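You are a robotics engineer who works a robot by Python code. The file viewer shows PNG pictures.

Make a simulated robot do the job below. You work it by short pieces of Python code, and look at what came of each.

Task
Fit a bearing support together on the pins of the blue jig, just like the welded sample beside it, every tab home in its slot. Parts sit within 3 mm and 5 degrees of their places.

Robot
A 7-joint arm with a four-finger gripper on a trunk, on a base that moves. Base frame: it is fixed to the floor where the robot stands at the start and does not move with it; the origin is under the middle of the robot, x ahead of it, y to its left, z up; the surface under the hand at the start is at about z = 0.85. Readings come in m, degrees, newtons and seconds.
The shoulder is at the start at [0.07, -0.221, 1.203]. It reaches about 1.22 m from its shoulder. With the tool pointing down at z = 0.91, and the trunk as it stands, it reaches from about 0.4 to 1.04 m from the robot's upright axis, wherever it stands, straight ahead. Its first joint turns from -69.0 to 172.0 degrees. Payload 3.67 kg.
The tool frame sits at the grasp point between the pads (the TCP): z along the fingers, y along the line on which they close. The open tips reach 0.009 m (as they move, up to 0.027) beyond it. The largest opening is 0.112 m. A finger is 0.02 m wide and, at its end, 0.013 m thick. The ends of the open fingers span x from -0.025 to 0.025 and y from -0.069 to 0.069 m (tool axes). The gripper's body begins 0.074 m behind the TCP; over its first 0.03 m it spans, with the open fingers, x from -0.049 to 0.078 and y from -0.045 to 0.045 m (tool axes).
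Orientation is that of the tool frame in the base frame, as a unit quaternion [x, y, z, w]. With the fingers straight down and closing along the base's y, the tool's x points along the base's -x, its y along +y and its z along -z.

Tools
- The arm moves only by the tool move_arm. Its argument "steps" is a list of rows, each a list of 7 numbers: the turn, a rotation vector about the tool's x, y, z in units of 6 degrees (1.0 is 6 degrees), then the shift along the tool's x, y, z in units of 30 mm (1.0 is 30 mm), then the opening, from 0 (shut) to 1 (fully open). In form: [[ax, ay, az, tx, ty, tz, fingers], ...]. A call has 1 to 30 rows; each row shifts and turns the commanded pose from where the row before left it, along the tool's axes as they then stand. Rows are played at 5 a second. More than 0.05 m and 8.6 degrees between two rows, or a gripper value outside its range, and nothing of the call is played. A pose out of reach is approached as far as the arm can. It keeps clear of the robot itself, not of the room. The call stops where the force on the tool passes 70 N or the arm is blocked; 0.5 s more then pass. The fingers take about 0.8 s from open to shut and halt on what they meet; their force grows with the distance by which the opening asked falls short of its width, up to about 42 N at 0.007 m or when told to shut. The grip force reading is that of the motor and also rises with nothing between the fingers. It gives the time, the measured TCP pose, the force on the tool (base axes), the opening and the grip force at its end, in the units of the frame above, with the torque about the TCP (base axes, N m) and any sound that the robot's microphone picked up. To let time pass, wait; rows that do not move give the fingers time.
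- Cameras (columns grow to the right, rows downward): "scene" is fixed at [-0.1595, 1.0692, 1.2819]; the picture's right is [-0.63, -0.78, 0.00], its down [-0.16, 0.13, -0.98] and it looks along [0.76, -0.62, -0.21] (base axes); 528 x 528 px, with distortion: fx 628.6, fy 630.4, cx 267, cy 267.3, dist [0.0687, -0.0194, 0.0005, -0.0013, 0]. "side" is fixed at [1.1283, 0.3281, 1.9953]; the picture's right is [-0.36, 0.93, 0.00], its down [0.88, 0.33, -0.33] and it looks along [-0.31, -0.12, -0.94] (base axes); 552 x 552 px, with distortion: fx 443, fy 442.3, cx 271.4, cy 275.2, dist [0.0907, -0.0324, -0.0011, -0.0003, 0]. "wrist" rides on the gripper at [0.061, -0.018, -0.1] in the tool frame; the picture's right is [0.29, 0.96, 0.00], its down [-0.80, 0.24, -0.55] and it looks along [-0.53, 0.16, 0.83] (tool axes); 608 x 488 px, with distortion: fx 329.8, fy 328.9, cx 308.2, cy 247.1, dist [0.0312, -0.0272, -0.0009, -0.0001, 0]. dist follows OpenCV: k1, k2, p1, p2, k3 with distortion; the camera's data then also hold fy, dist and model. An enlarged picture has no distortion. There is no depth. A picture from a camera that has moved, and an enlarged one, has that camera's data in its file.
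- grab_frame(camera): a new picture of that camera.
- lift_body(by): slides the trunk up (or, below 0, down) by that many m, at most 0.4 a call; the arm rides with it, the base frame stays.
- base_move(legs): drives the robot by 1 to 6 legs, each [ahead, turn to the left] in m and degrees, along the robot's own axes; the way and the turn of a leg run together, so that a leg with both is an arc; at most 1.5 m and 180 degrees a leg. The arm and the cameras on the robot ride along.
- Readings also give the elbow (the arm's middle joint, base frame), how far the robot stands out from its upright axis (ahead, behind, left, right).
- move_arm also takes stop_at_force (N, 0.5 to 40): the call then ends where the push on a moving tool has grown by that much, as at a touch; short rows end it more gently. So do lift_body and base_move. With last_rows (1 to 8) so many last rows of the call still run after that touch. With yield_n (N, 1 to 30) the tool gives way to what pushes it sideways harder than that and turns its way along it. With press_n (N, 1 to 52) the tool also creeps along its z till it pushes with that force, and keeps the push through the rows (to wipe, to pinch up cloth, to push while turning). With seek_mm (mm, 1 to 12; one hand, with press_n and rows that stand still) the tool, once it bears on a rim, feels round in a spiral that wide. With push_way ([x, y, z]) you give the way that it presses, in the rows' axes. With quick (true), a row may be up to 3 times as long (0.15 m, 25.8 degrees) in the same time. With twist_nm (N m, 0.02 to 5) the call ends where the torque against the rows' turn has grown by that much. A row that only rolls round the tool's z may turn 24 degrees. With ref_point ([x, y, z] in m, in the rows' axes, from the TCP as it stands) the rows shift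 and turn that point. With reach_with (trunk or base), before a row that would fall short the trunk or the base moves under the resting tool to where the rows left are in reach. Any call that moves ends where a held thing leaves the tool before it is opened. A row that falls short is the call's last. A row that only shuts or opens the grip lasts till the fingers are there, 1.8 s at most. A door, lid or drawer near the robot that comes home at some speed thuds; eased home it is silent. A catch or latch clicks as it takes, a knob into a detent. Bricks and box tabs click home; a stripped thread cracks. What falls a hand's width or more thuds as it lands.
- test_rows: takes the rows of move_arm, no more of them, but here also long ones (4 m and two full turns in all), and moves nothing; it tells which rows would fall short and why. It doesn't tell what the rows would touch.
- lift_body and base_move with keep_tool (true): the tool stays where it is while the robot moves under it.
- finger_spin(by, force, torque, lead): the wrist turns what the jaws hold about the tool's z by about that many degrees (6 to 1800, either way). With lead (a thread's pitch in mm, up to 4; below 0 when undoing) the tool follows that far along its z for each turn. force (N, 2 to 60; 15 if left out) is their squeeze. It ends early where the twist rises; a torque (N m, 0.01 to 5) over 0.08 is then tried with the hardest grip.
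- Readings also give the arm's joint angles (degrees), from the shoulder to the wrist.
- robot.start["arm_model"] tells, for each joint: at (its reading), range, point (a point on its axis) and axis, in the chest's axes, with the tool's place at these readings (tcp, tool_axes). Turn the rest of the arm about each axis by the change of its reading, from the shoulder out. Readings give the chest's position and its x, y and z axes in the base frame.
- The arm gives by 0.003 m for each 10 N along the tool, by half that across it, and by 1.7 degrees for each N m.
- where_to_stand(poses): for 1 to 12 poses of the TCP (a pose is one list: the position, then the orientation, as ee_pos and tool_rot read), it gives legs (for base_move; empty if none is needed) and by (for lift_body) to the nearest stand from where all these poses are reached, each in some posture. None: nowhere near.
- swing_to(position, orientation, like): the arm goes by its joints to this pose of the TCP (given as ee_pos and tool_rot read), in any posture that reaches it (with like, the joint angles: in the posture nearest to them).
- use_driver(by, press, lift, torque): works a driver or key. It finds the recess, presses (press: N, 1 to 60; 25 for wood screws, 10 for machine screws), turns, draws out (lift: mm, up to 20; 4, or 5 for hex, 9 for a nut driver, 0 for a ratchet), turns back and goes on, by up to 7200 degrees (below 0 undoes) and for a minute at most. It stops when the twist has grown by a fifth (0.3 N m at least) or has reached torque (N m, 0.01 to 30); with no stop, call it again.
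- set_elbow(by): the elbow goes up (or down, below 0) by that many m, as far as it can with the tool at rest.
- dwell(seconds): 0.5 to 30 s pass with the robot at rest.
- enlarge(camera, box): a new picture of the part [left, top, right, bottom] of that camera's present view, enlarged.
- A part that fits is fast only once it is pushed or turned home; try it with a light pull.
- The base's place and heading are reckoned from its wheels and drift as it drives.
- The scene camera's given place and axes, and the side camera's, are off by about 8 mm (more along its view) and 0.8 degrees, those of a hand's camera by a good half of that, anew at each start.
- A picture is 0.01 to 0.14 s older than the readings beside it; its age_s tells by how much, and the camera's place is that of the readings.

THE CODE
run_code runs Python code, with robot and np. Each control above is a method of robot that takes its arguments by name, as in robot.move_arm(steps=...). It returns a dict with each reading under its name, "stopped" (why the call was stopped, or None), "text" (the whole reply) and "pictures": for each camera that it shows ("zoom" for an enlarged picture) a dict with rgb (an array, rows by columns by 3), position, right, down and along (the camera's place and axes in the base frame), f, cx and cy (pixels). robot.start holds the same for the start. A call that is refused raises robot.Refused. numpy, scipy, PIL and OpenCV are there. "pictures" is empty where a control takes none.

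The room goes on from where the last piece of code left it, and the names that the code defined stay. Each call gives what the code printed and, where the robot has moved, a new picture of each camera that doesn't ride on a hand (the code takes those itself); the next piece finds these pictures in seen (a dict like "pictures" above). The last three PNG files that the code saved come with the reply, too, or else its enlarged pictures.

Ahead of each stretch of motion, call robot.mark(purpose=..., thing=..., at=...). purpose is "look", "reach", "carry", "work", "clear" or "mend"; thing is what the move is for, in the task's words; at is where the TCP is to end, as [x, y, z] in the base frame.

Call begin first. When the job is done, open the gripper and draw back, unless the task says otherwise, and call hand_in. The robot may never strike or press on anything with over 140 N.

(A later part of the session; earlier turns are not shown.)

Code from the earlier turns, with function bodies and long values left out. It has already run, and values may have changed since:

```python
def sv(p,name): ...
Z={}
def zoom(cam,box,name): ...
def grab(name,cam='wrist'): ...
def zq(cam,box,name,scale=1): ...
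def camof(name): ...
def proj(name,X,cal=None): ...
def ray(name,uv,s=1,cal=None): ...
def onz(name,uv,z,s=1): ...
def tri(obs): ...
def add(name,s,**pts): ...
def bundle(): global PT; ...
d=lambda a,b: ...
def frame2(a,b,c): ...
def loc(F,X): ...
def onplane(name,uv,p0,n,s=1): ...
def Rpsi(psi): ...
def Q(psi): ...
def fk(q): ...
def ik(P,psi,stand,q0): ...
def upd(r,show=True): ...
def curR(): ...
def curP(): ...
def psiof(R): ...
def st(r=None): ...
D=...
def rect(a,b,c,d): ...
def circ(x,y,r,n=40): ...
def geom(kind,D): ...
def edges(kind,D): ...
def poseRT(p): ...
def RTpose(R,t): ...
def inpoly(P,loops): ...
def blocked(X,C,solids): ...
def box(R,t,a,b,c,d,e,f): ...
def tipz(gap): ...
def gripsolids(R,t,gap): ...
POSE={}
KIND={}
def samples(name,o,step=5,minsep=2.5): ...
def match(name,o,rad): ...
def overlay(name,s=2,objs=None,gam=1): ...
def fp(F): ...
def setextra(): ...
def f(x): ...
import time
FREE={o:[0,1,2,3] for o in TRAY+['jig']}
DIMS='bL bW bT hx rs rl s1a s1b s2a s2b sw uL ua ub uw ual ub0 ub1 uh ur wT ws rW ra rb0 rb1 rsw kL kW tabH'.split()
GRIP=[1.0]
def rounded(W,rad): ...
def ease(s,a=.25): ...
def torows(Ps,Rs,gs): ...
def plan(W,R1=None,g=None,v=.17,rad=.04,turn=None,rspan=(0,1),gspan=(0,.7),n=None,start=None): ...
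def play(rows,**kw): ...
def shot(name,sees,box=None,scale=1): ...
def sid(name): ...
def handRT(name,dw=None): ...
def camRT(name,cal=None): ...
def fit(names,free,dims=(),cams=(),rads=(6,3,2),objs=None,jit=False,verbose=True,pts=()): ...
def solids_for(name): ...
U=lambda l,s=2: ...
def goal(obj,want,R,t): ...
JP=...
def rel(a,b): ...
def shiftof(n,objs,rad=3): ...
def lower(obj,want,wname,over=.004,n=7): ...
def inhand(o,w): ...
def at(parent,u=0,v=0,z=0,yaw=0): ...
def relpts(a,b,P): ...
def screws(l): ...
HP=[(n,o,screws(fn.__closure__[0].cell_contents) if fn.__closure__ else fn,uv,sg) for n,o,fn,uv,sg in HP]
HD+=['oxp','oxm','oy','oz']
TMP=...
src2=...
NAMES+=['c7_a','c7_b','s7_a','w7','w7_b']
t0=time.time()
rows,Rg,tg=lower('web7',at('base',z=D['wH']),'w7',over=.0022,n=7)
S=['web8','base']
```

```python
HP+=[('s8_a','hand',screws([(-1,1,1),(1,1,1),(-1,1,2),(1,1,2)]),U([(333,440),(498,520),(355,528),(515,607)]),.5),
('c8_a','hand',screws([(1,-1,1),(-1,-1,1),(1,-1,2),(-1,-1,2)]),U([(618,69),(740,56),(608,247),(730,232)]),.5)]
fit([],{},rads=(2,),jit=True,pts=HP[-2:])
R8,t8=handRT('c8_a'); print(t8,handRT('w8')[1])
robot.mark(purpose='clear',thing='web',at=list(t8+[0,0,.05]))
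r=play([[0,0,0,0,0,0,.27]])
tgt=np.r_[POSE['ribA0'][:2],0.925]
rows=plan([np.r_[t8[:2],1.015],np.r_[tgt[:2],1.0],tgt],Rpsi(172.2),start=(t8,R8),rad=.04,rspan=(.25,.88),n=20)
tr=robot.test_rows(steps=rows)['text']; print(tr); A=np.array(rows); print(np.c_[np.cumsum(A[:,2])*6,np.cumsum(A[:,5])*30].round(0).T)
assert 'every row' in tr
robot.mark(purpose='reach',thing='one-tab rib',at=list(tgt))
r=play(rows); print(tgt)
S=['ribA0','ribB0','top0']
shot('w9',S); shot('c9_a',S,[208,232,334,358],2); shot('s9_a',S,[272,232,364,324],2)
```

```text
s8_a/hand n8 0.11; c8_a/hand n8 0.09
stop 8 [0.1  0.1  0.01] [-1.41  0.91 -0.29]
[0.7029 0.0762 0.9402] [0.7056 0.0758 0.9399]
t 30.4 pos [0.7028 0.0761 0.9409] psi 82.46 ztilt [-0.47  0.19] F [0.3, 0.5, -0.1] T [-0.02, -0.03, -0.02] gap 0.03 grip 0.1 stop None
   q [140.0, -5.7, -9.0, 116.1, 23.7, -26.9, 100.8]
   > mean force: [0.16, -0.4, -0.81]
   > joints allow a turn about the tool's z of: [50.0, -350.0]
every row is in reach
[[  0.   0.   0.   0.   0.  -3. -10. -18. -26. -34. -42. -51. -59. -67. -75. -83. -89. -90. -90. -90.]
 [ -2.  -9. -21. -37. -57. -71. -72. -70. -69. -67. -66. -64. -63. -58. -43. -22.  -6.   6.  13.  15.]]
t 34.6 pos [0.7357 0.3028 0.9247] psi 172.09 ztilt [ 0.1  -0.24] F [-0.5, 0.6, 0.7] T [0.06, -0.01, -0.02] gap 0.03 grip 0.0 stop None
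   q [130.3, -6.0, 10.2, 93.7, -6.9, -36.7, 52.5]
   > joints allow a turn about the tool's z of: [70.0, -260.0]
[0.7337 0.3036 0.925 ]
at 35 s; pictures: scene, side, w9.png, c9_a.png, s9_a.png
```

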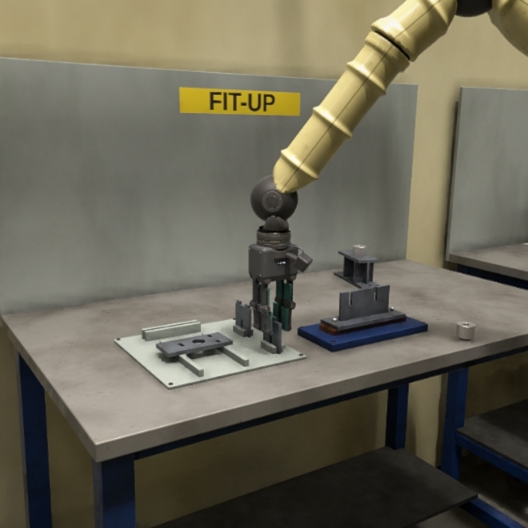

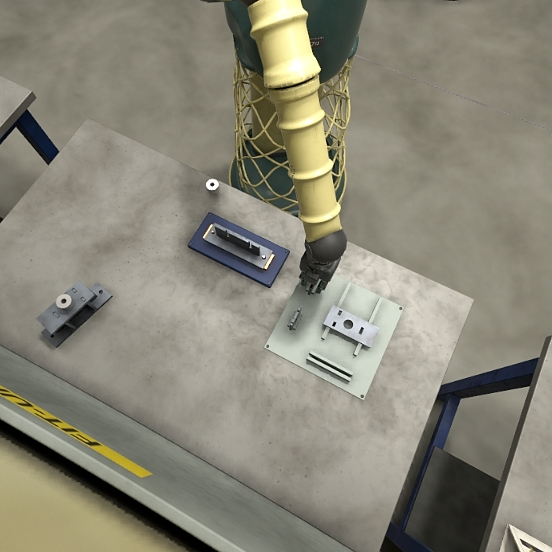

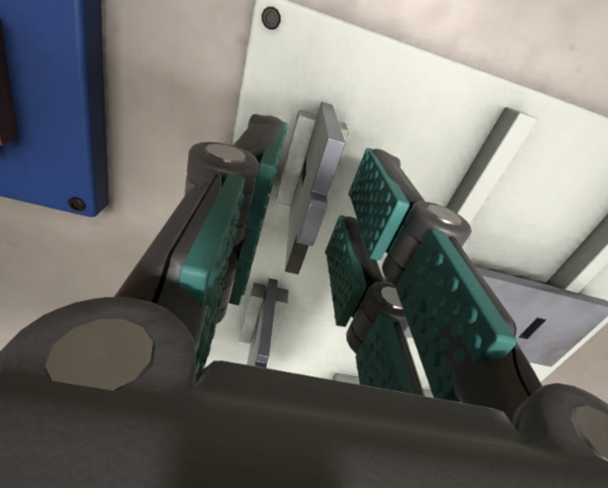

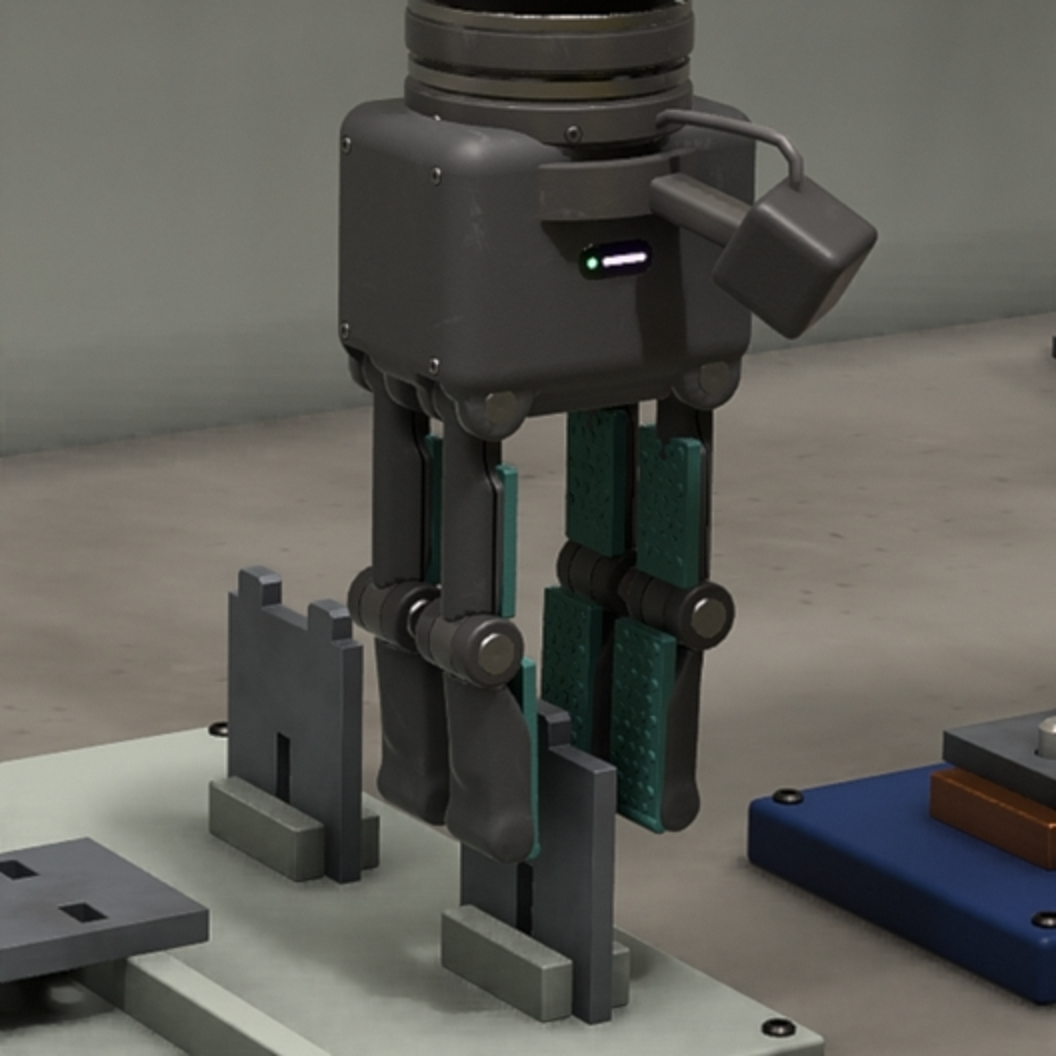

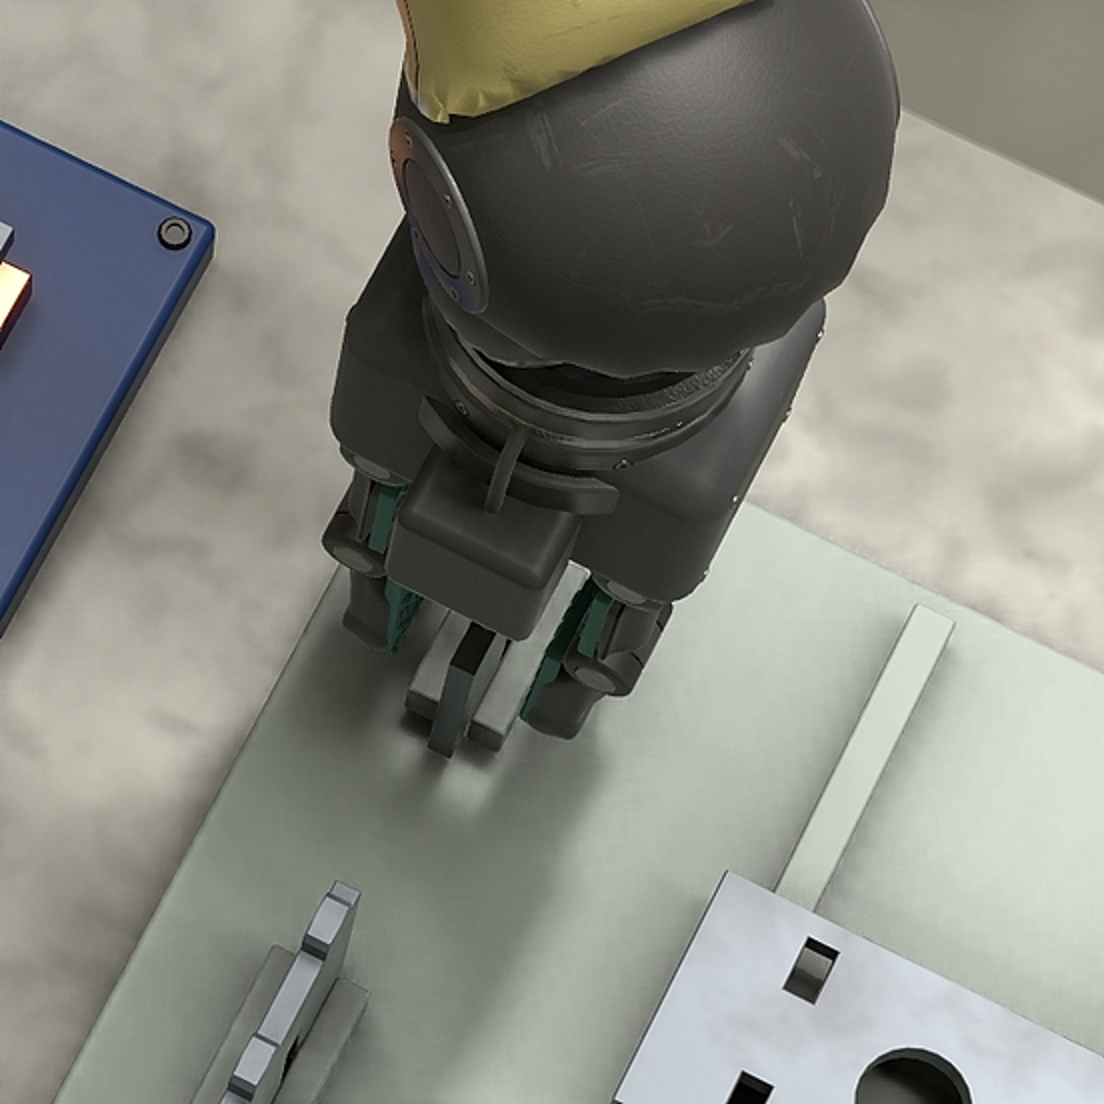

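```python
HP+=[('c9_a','hand',screws([(-1,1,1),(1,1,1),(-1,1,2),(1,1,2)]),U([(346,145),(436,175),(345,330),(434,366)]),.5),
('s9_a','hand',screws([(-1,1,1),(1,1,1),(-1,1,2),(1,1,2)]),U([(735,498),(822,334),(706,574),(788,415)]),1)]
fit([],{},rads=(2,),jit=True,pts=HP[-2:])
print(handRT('c9_a')[1],handRT('w9')[1])
def sync(k):
    # let all pictures of one stop share the same hand pose
    R,t=handRT('w'+k,{})
    for n in Z:
        if sid(n)==k and 'hand' in Z[n]: Z[n]['hand']=(R,t,Z[n]['hand'][2])
for k in '23456789': sync(k)
fit([],{},rads=(2,),jit=True,pts=HP[-2:]); print(inhand('ribA0','w9'))
shot('w9_a',S,[215,85,445,270+60])
POSE['web']=POSE['web8'].copy();KIND['web']='web'
shot('c9_j',['web','base'],[320,262,408,350]); shot('s9_j',['web','base'],[194,196,286,288])
fit(['c9_j','s9_j'],{'web':range(6)},objs=['web'],rads=(5,3,2)); print(rel('web','base'))
fit(['w9'],{},rads=(6,4,2),jit=True,pts=HP[-2:]); print(inhand('ribA0','w9'))
NAMES+=['w9','w9_a','c9_j','s9_j']; FREE['web']=range(6)
fit(NAMES,FREE,DIMS+HD+['pH','wH','wd','rsd'],['side','scene','wrist'],rads=(5,3,2),jit=True,pts=HP+JP); setextra()
print(inhand('ribA0','w9'),rel('web','base'),inhand('web7','w7'),inhand('web0','w6'))
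overlay('w9_a');overlay('w7_b')
```

```text
c9_a/hand n8 0.47; s9_a/hand n8 0.62
stop 9 [-0.01 -0.01 -0.  ] [ 0.62 -0.48  1.22]
[0.735  0.3024 0.9235] [0.7328 0.3046 0.9208]
c9_a/hand n8 0.17; s9_a/hand n8 1.57
stop 9 [-0.25  0.14  0.08] [-1.29 -1.94 -1.24]
(array([0.85, 0.57, 8.69]), array([[-57.3 ,   0.12,   0.08],
       [  0.12,  57.3 ,  -0.16],
       [ -0.08,  -0.16, -57.3 ]]))
c9_j/web n325 0.25; s9_j/web n205 0.25
web [ 0.7033  0.0767  0.9464 82.2801  0.1429  0.0404]
[ 0.29  0.16 59.72 -0.05  0.14  0.04]
w9/ribA0 n89 0.59; w9/top0 n23 0.14; c9_a/hand n8 0.11; s9_a/hand n8 1.64
stop 9 [-0.3   0.2   0.12] [-1.09 -1.8  -1.2 ]
(array([0.64, 0.42, 8.65]), array([[-57.3 ,   0.17,   0.14],
       [  0.17,  57.3 ,  -0.1 ],
       [ -0.14,  -0.1 , -57.3 ]]))
s_plates/base0 n471 0.54; s_plates/top0 n338 0.40; s_plates/ribA0 n26 0.67; c_plates/base0 n379 0.30; c_plates/top0 n259 0.22; c_plates/web0 n148 0.29; c_plates/ribA0 n53 0.29; c_plates/ribB0 n108 0.36; s_web/top0 n61 0.41; s_web/web0 n224 0.65; c_web/base0 n57 0.61; c_web/top0 n288 0.24; c_web/web0 n363 0.38; s_ribs/base0 n128 0.61; s_ribs/top0 n97 0.44; s_ribs/ribA0 n107 0.66; s_ribs/ribB0 n110 0.61; c_ribs/base0 n289 0.60; c_ribs/top0 n86 0.49; c_ribs/ribA0 n168 0.43; c_ribs/ribB0 n174 0.49; s_jig2/jig n171 0.34; c_jig/jig n134 0.50; w1_tray/base0 n310 0.37; w1_tray/top0 n255 0.29; w2/base0 n176 0.44; w2/top0 n76 0.27; w2_a/base0 n220 0.61; w2_a/top0 n14 0.17; w3/base3 n177 0.55; w3/top0 n101 0.25; c3_a/base3 n276 0.39; c3_a/top0 n111 0.23; c3_a/web0 n42 0.45; c3_a/ribA0 n64 0.24; c3_a/ribB0 n18 0.33; s3_a/base3 n263 0.48; s3_a/top0 n294 0.56; s3_a/ribA0 n20 0.37; w4/base4 n183 0.28; c4_a/base4 n205 0.30; c4_a/jig n131 0.52; s4_a/base4 n228 0.26; w6/web0 n188 0.43; w6/top0 n135 0.39; c6_a/web0 n156 0.30; c6_a/top0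 n182 0.20; c6_j/base n324 0.44; c6_j/jig n35 0.36; s6_j/base n412 0.38; c7_a/web7 n148 0.20; c7_a/base n254 0.39; c7_b/web7 n211 0.20; c7_b/base n354 0.45; s7_a/web7 n75 0.42; s7_a/base n289 0.28; w7/web7 n89 0.51; w7/base n57 0.43; w7_b/web7 n251 0.55; w7_b/base n156 0.31; w9/ribA0 n92 0.40; w9/ribB0 n1 0.35; w9/top0 n25 0.25; w9_a/ribA0 n202 0.74; w9_a/ribB0 n35 0.52; c9_j/web n324 0.20; c9_j/base n304 0.35; s9_j/web n204 0.28; s9_j/base n374 0.41; s2_grip/hand n8 0.19; c2_grip/hand n4 0.23; c2_grip/hand n6 2.09; w2_a/hand n16 0.91; s3_a/hand n8 0.27; c3_a/hand n8 0.33; s4_a/hand n8 0.34; c4_a/hand n8 0.19; s5_a/hand n6 0.41; c5_a/hand n8 0.47; s6_a/hand n8 0.55; c6_a/hand n8 0.25; s7_a/hand n8 0.47; c7_a/hand n8 0.33; s8_a/hand n8 0.28; c8_a/hand n8 0.09; c9_a/hand n8 0.20; s9_a/hand n8 0.76; s_jig2/jig n4 0.37; c_jig/jig n4 0.57
base0 [ 0.725   0.4329  0.8768 82.325   0.      0.    ]
top0 [  0.8093   0.4293   0.8766 -97.6296   0.       0.    ]
web0 [  0.924    0.4091   0.9214 -97.6852   0.1185   0.    ]
ribA0 [ 0.7337  0.3039  0.9147 -7.744  -0.0487  0.    ]
ribB0 [ 0.8426  0.2893  0.9142 -7.8656 -0.1104  0.    ]
jig [ 0.7033  0.0765  0.8783 82.3897  0.      0.    ]
base3 [ 0.7243  0.4334  0.8769 82.4661 -0.2059 -0.0295]
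base4 [ 0.7031  0.0759  0.91   82.4736 -0.2209 -0.1143]
base [ 0.7036  0.0768  0.8866 82.3416  0.      0.    ]
web7 [ 0.7019  0.078   0.9617 82.3556 -0.5404  0.0565]
web [ 0.7036  0.0771  0.9464 82.3104  0.1572  0.0231]
{'bL': 91.57, 'bW': 28.78, 'bT': 7.58, 'hx': 78.74, 'rs': 4.0, 'rl': 5.45, 's1a': -60.31, 's1b': -35.39, 's2a': 45.36, 's2b': 62.26, 'sw': 3.43, 'uL': 65.62, 'ua': -27.91, 'ub': 39.87, 'uw': 3.62, 'ual': 9.52, 'ub0': 10.44, 'ub1': 23.38, 'uh': 8.12, 'ur': 12.38, 'wT': 2.81, 'ws': 3.4, 'rW': 27.91, 'ra': 8.98, 'rb0': 10.93, 'rb1': 23.01, 'rsw': 3.28, 'kL': 99.58, 'kW': 23.27, 'tabH': 7.63, 'sx': 18.96, 'sy': 40.6, 'sz1': -128.95, 'sz2': -87.14, 'tz73': 21.43, 'px1': 24.63, 'px0': 5.14, 'oxp': -0.18, 'oxm': -0.18, 'oy': -0.4, 'oz': -0.11, 'pH': 16.54, 'wH': 59.48, 'wd': 29.97, 'rsd': 29.52}
side [0.426  0.3623 0.0973] [9.7383 3.2125 3.5768]
scene [-0.929   0.5493 -0.8355] [ 2.807  -5.6674 24.3028]
wrist [-0.1253  0.4803  0.3754] [-1.108   3.2678  6.0079]
stop 1 [-0.02 -0.06 -0.06] [-0.93 -0.21  0.2 ]
stop 2 [-0.06 -0.08 -0.08] [-0.28  0.38  0.04]
stop 3 [-0.13 -0.03 -0.07] [-1.22 -0.39  0.95]
stop 4 [-0.09  0.04  0.01] [ 0.09 -0.2  -0.61]
stop 5 [-0.09  0.07  0.01] [-0.71 -0.13 -0.44]
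stop 6 [-0.17 -0.09 -0.06] [0.33 0.67 0.75]
stop 7 [ 0.25 -0.04 -0.17] [-0.46 -0.99 -0.08]
stop 8 [-0.04 -0.01 -0.03] [-0.2  -0.51 -0.03]
stop 9 [-0.09 -0.    0.08] [-1.03 -1.41 -0.76]
(array([0.61, 0.4 , 8.14]), array([[-57.3 ,   0.19,  -0.06],
       [  0.19,  57.3 ,  -0.16],
       [  0.06,  -0.16, -57.3 ]])) [ 0.31  0.11 59.72 -0.03  0.16  0.02] (array([-0.03, -0.74, -7.14]), array([[ 57.3 ,  -0.02,   0.03],
       [ -0.02, -57.29,  -0.88],
       [  0.03,   0.88, -57.29]])) (array([ 0.22,  0.04, -6.81]), array([[ 57.3 ,   0.03,   0.04],
       [  0.03, -57.3 ,  -0.12],
       [  0.04,   0.12, -57.3 ]]))
at 35 s; pictures: s9_j.png, w9_a_o.png, w7_b_o.png
```

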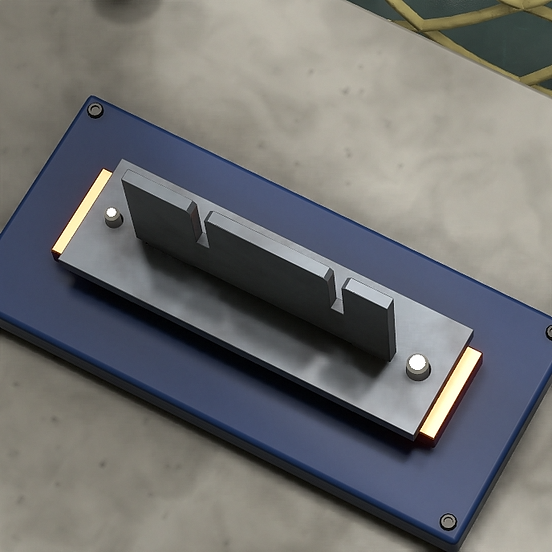

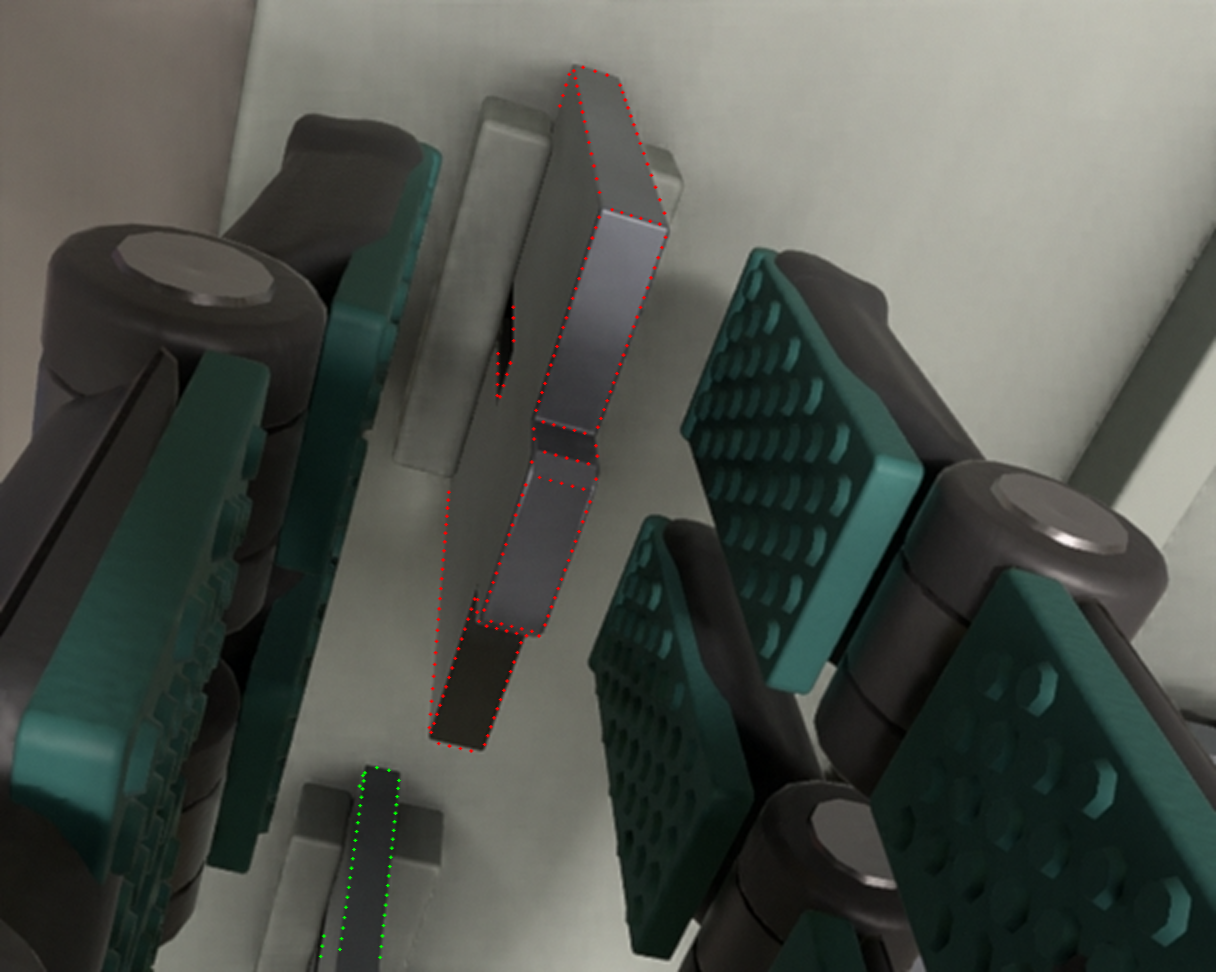

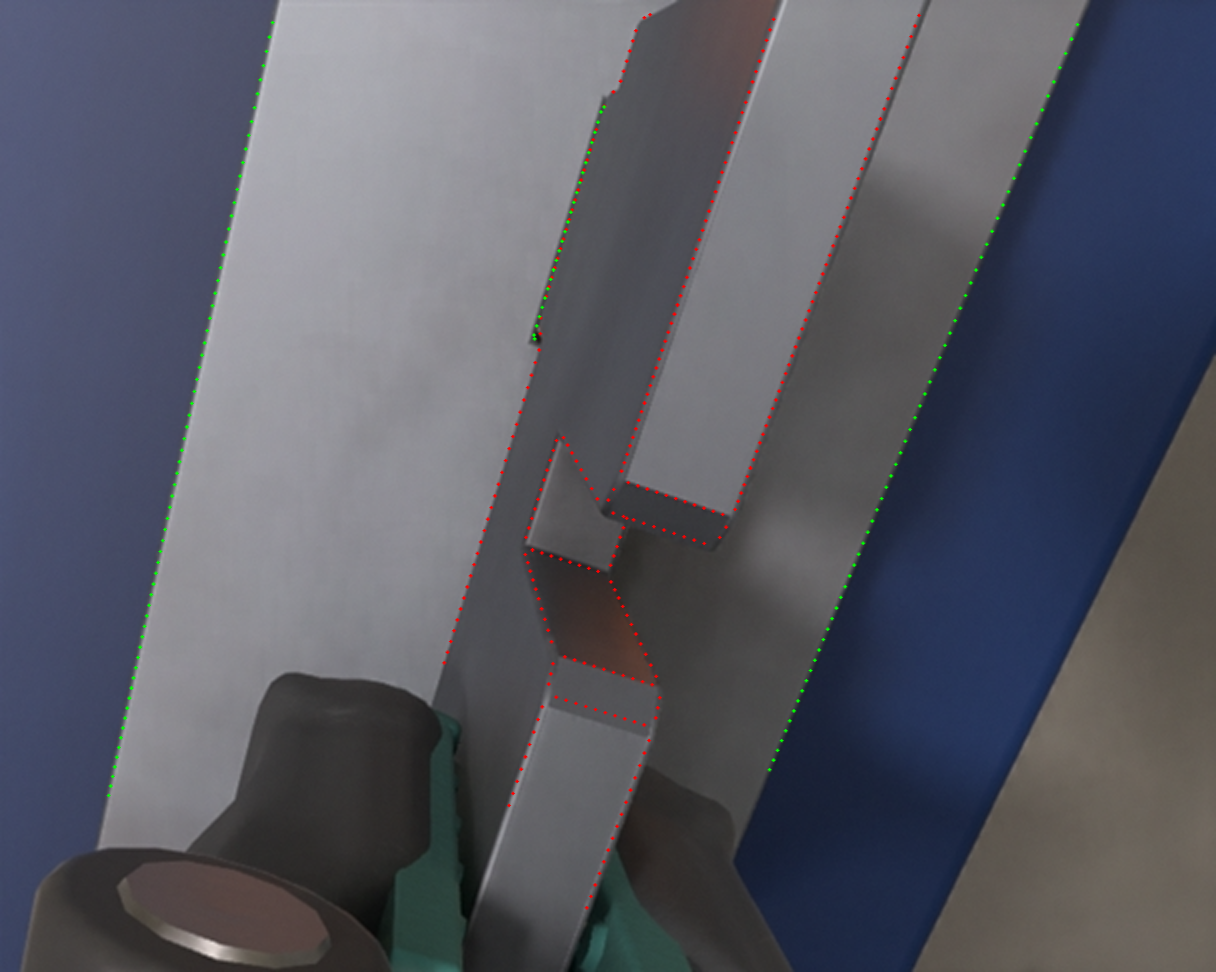

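```python
R9,t9=handRT('w9'); dx=np.array([.0006,.0007,0]); t9=t9+R9@dx
def ribplace(u,z):
    p=at('web',u=u,z=-15); return np.r_[p[:2],POSE['base'][2]+(59.7+z)/1000,p[3]-90,0,0]
want=ribplace(D['ua'],66)
Rg,tg=goal('ribA0',want,R9,t9); print(tg,psiof(Rg))
GRIP[0]=0
rows=plan([np.r_[t9[:2],1.04],np.r_[tg[:2],1.04],tg],Rg,start=(t9,R9),rad=.07,rspan=(.3,1),v=.16)
tr=robot.test_rows(steps=rows)['text']; assert 'every row' in tr
robot.mark(purpose='reach',thing='one-tab rib',at=list(t9))
r=play([[0,0,0,*(dx/.03),.12],[0,0,0,0,0,0,0]])
assert 0.002<r['finger_gap']<0.008
robot.mark(purpose='carry',thing='one-tab rib',at=list(tg-[0,0,.066]))
r=play(rows)
POSE['ribA10']=want.copy();KIND['ribA10']='ribA'
S=['ribA10','web','base']
shot('w10',S); shot('c10_a',S,[318,186,438,306],2); shot('s10_a',S,[180,176,272,268],2); shot('w10_a',S,[160,30,480,287],2); sync('10')
```

```text
[0.6998 0.0498 1.0205] 172.12070253823774
t 35.5 pos [0.7339 0.3038 0.9238] psi 172.09 ztilt [ 0.1  -0.24] F [0.4, 0.8, 0.5] T [0.02, 0.01, -0.02] gap 0.0059 grip 41.5 stop None
   q [130.2, -6.1, 10.3, 93.6, -6.9, -36.7, 52.6]
   > joints allow a turn about the tool's z of: [70.0, -260.0]
t 38.9 pos [0.6998 0.0502 1.0197] psi 172.09 ztilt [-0.02 -0.23] F [0.0, 0.6, -1.5] T [0.03, 0.01, -0.04] gap 0.0059 grip 42.3 stop None
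   q [150.0, 9.5, -0.9, 118.2, -15.0, -32.2, 42.9]
   > joints allow a turn about the tool's z of: [120.0, -260.0]
at 39 s; pictures: scene, side, c10_a.png, s10_a.png, w10_a.png
```

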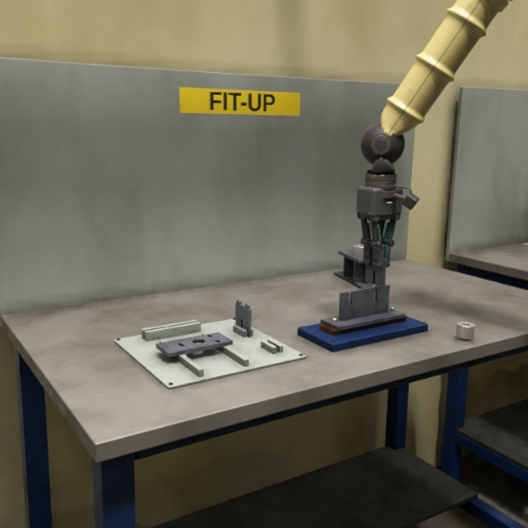

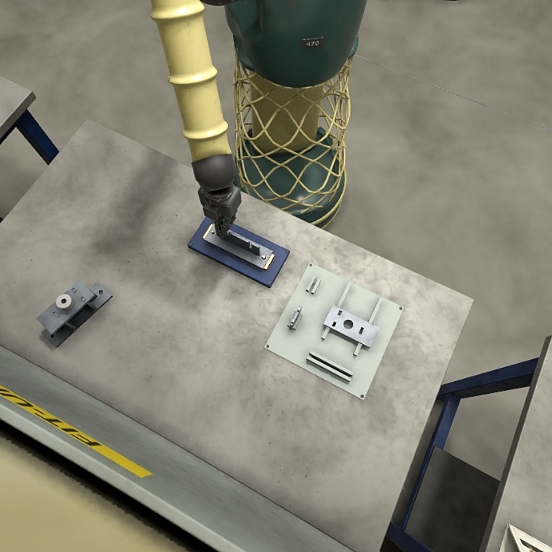

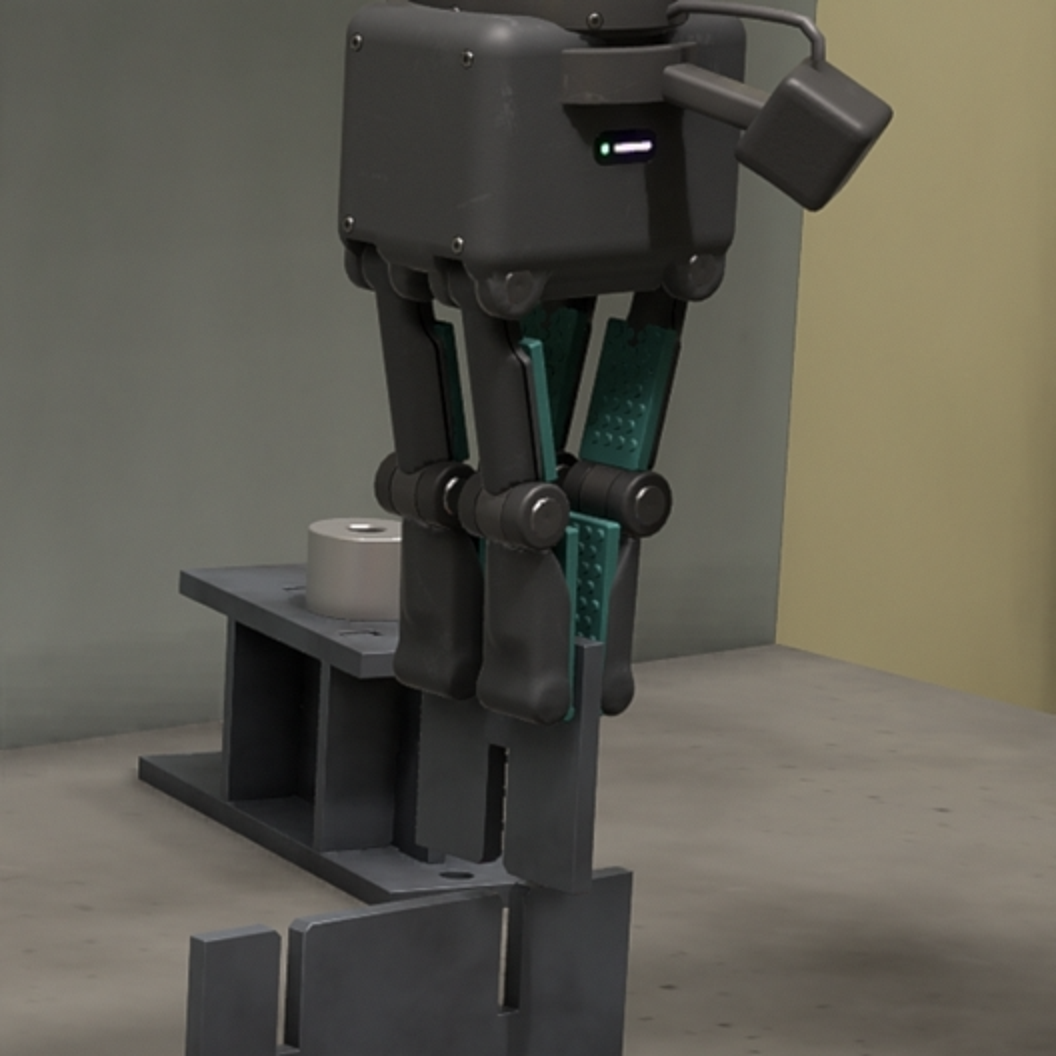

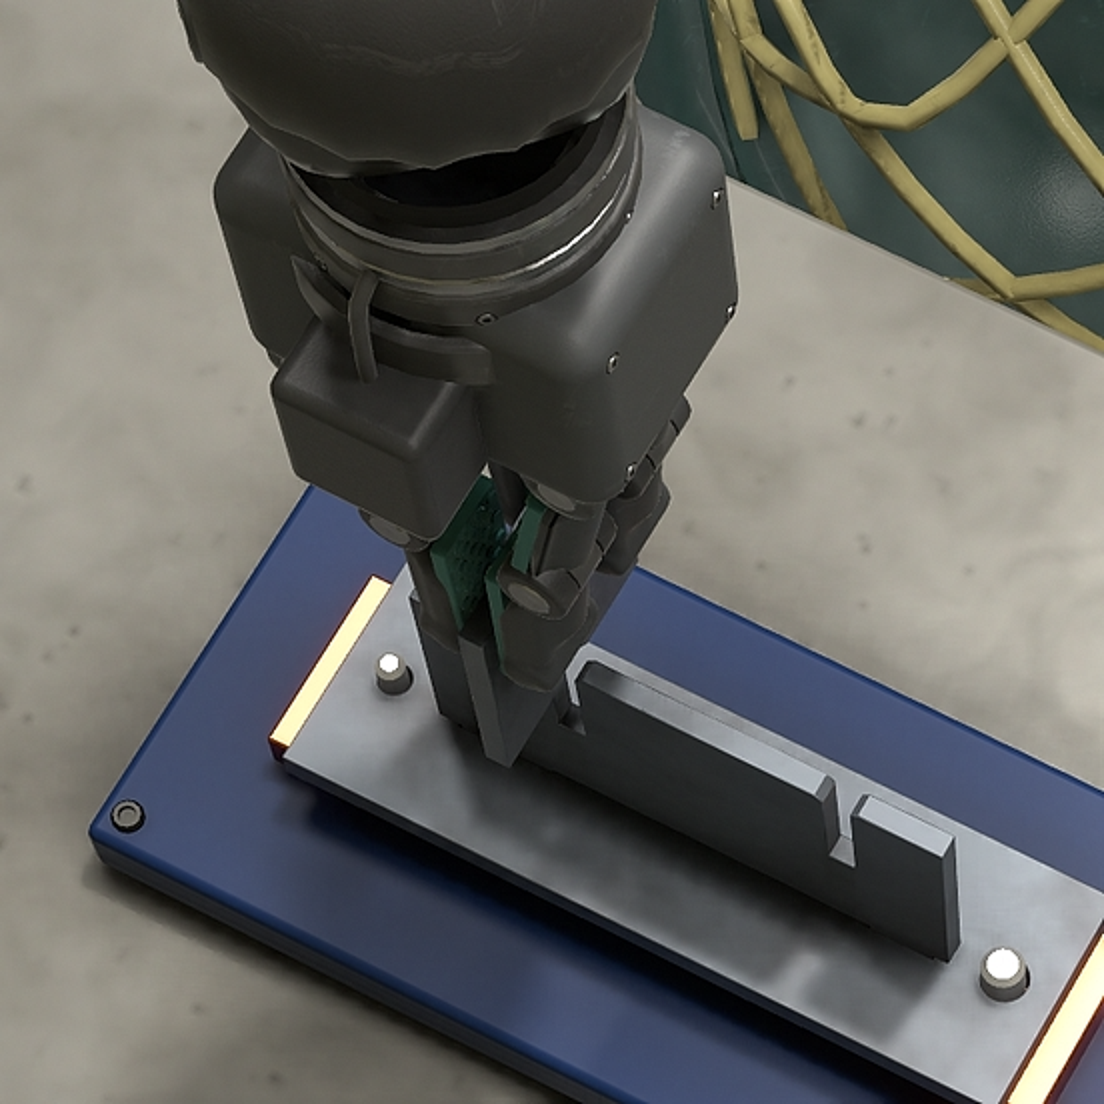

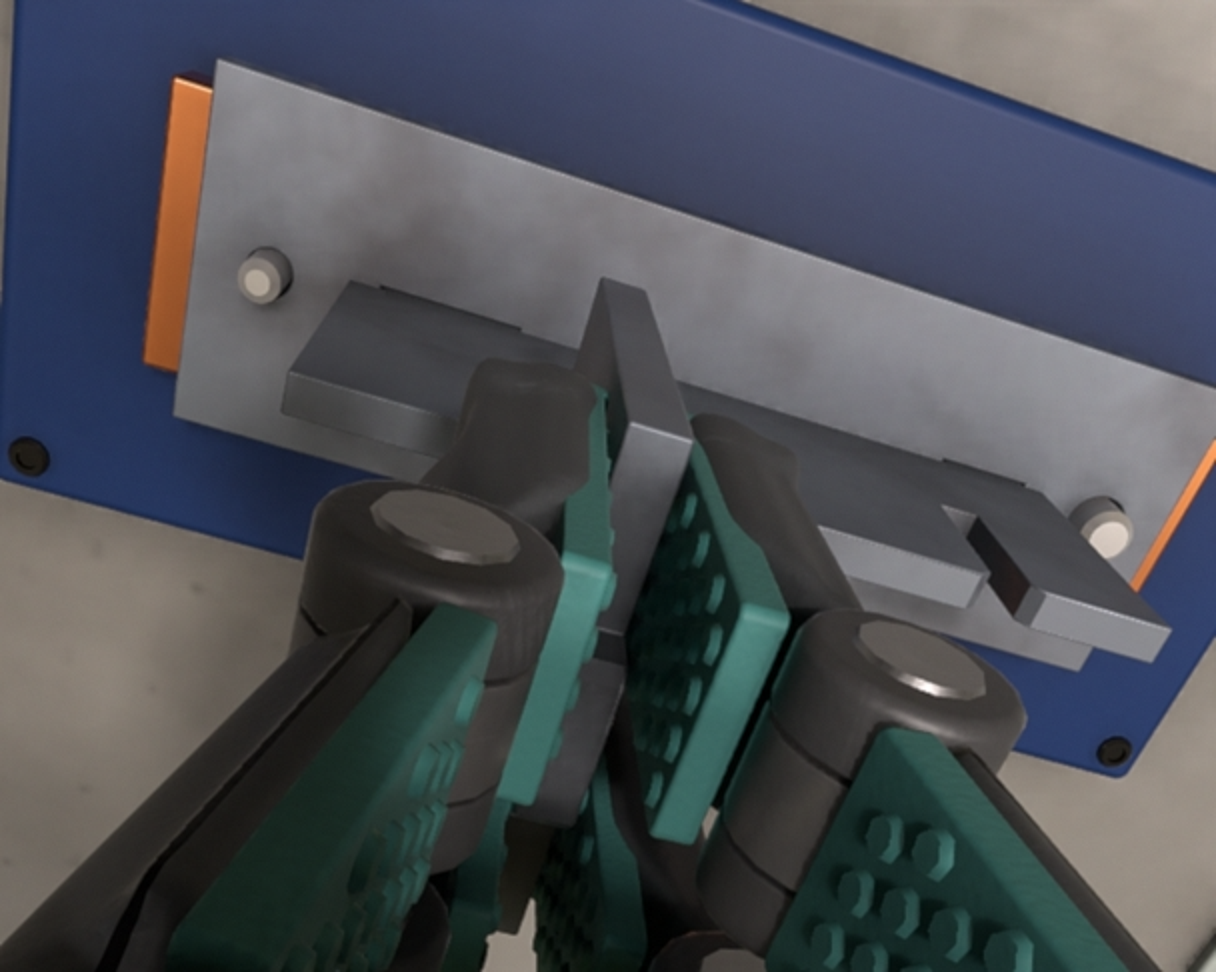

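```python
PY=[(-1,1,1),(1,1,1),(-1,1,2),(1,1,2)]
HP+=[('c10_a','hand',screws(PY),U([(356,42),(468,58),(348,224),(458,245)]),.5),
('s10_a','hand',screws(PY),U([(613,363),(717,198),(631,472),(731,313)]),.7)]
fit([],{},rads=(2,),jit=True,pts=HP[-2:])
N=['c10_a','s10_a','w10','w10_a']
fit(N,{'ribA10':range(6)},rads=(6,4,3,2),jit=True,pts=HP[-2:])
print(rel('ribA10','web'),relpts('ribA10','web',[(0,0,-59.5)]),inhand('ribA10','w10'))
overlay('c10_a',gam=.7);overlay('w10_a',gam=.7)
```

```text
c10_a/hand n8 0.41; s10_a/hand n8 0.24
stop 10 [-0.04  0.13 -0.05] [-1.08  0.05  0.69]
c10_a/ribA10 n71 0.27; c10_a/web n127 0.25; s10_a/ribA10 n32 0.20; s10_a/web n162 0.27; s10_a/base n323 0.49; w10/ribA10 n15 0.35; w10/web n43 0.44; w10/base n66 0.36; w10_a/ribA10 n35 0.23; w10_a/web n92 0.40; w10_a/base n139 0.78; c10_a/hand n8 0.40; s10_a/hand n8 0.33
ribA10 [ 0.702   0.0502  1.0108 -7.561  -0.6208  0.2605]
stop 10 [-0.09 -0.02 -0.14] [-1.43  0.17  0.71]
[-26.9   -1.89  64.47 -89.87  -0.6    0.1 ] [[-27.52  -1.79   4.97]] (array([-0.81,  0.05,  7.64]), array([[-57.29,   0.33,  -0.29],
       [  0.33,  57.29,   0.37],
       [  0.29,   0.37, -57.29]]))
at 39 s; pictures: c10_a_o.png, w10_a_o.png
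```

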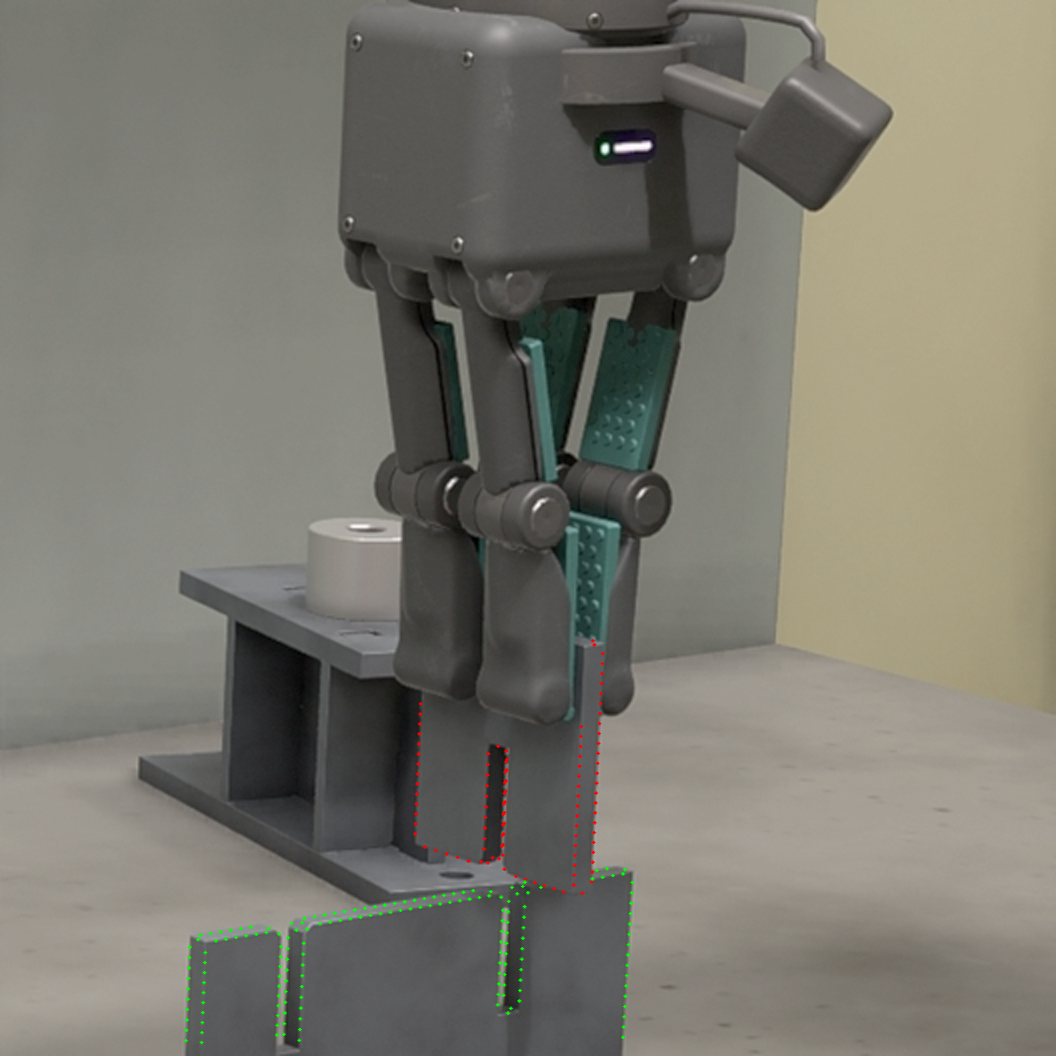

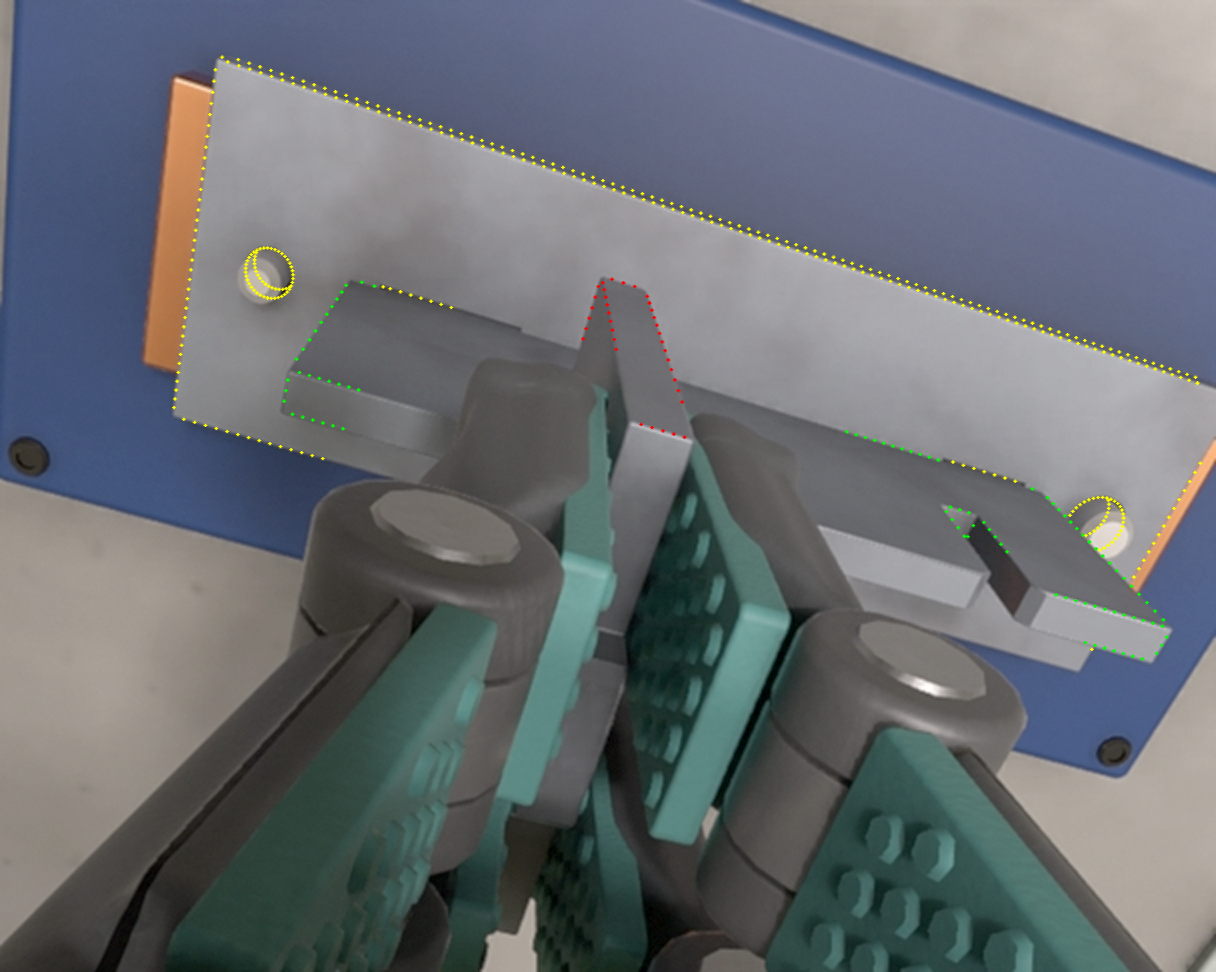

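```python
def lower2(obj,want,wname,over,first=(.001,.002,.003),step=.005,last=(.003,.002)):
    R,t=handRT(wname); Rg,tg=goal(obj,want,R,t); tot=t[2]-tg[2]+over; mid=tot-sum(first)-sum(last); k=int(np.ceil(mid/step))
    dz=list(first)+[mid/k]*k+list(last); Ps=np.array([t]+[np.r_[tg[:2],t[2]-z] for z in np.cumsum(dz)])
    return torows(Ps,[R]+[Rg]*len(dz),[GRIP[0]]*(len(dz)+1)),Rg,tg
rows,Rg,tg=lower2('ribA10',ribplace(D['ua'],0),'w10',.0015)
print(np.array(rows).round(3)[:3],len(rows),tg)
robot.mark(purpose='carry',thing='one-tab rib',at=list(tg))
r=play(rows,stop_at_force=8)
POSE['ribA11']=ribplace(D['ua'],(curP()[2]-tg[2])*1000);KIND['ribA11']='ribA'
S=['ribA11','web','base']
shot('w11',S); shot('c11_a',S,[312,220,438,346],2); shot('s11_a',S,[184,186,276,278],2); shot('w11_a',S,[160,30,480,287],2); sync('11')
```

```text
[[-0.104 -0.043  0.022  0.071 -0.038  0.033  0.   ]
 [ 0.     0.     0.     0.    -0.     0.067  0.   ]
 [ 0.     0.     0.     0.    -0.001  0.1    0.   ]] 16 [0.6989 0.0495 0.954 ]
t 42.4 pos [0.6988 0.0507 0.9558] psi 172.20 ztilt [0.37 0.43] F [0.9, -1.9, 2.5] T [-0.07, 0.04, 0.0] gap 0.0059 grip 41.1 stop None
   q [143.8, 9.0, -1.5, 118.9, -15.0, -24.6, 42.9]
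   > joints allow a turn about the tool's z of: [150.0, -260.0]
at 42 s; pictures: scene, side, c11_a.png, s11_a.png, w11_a.png
```

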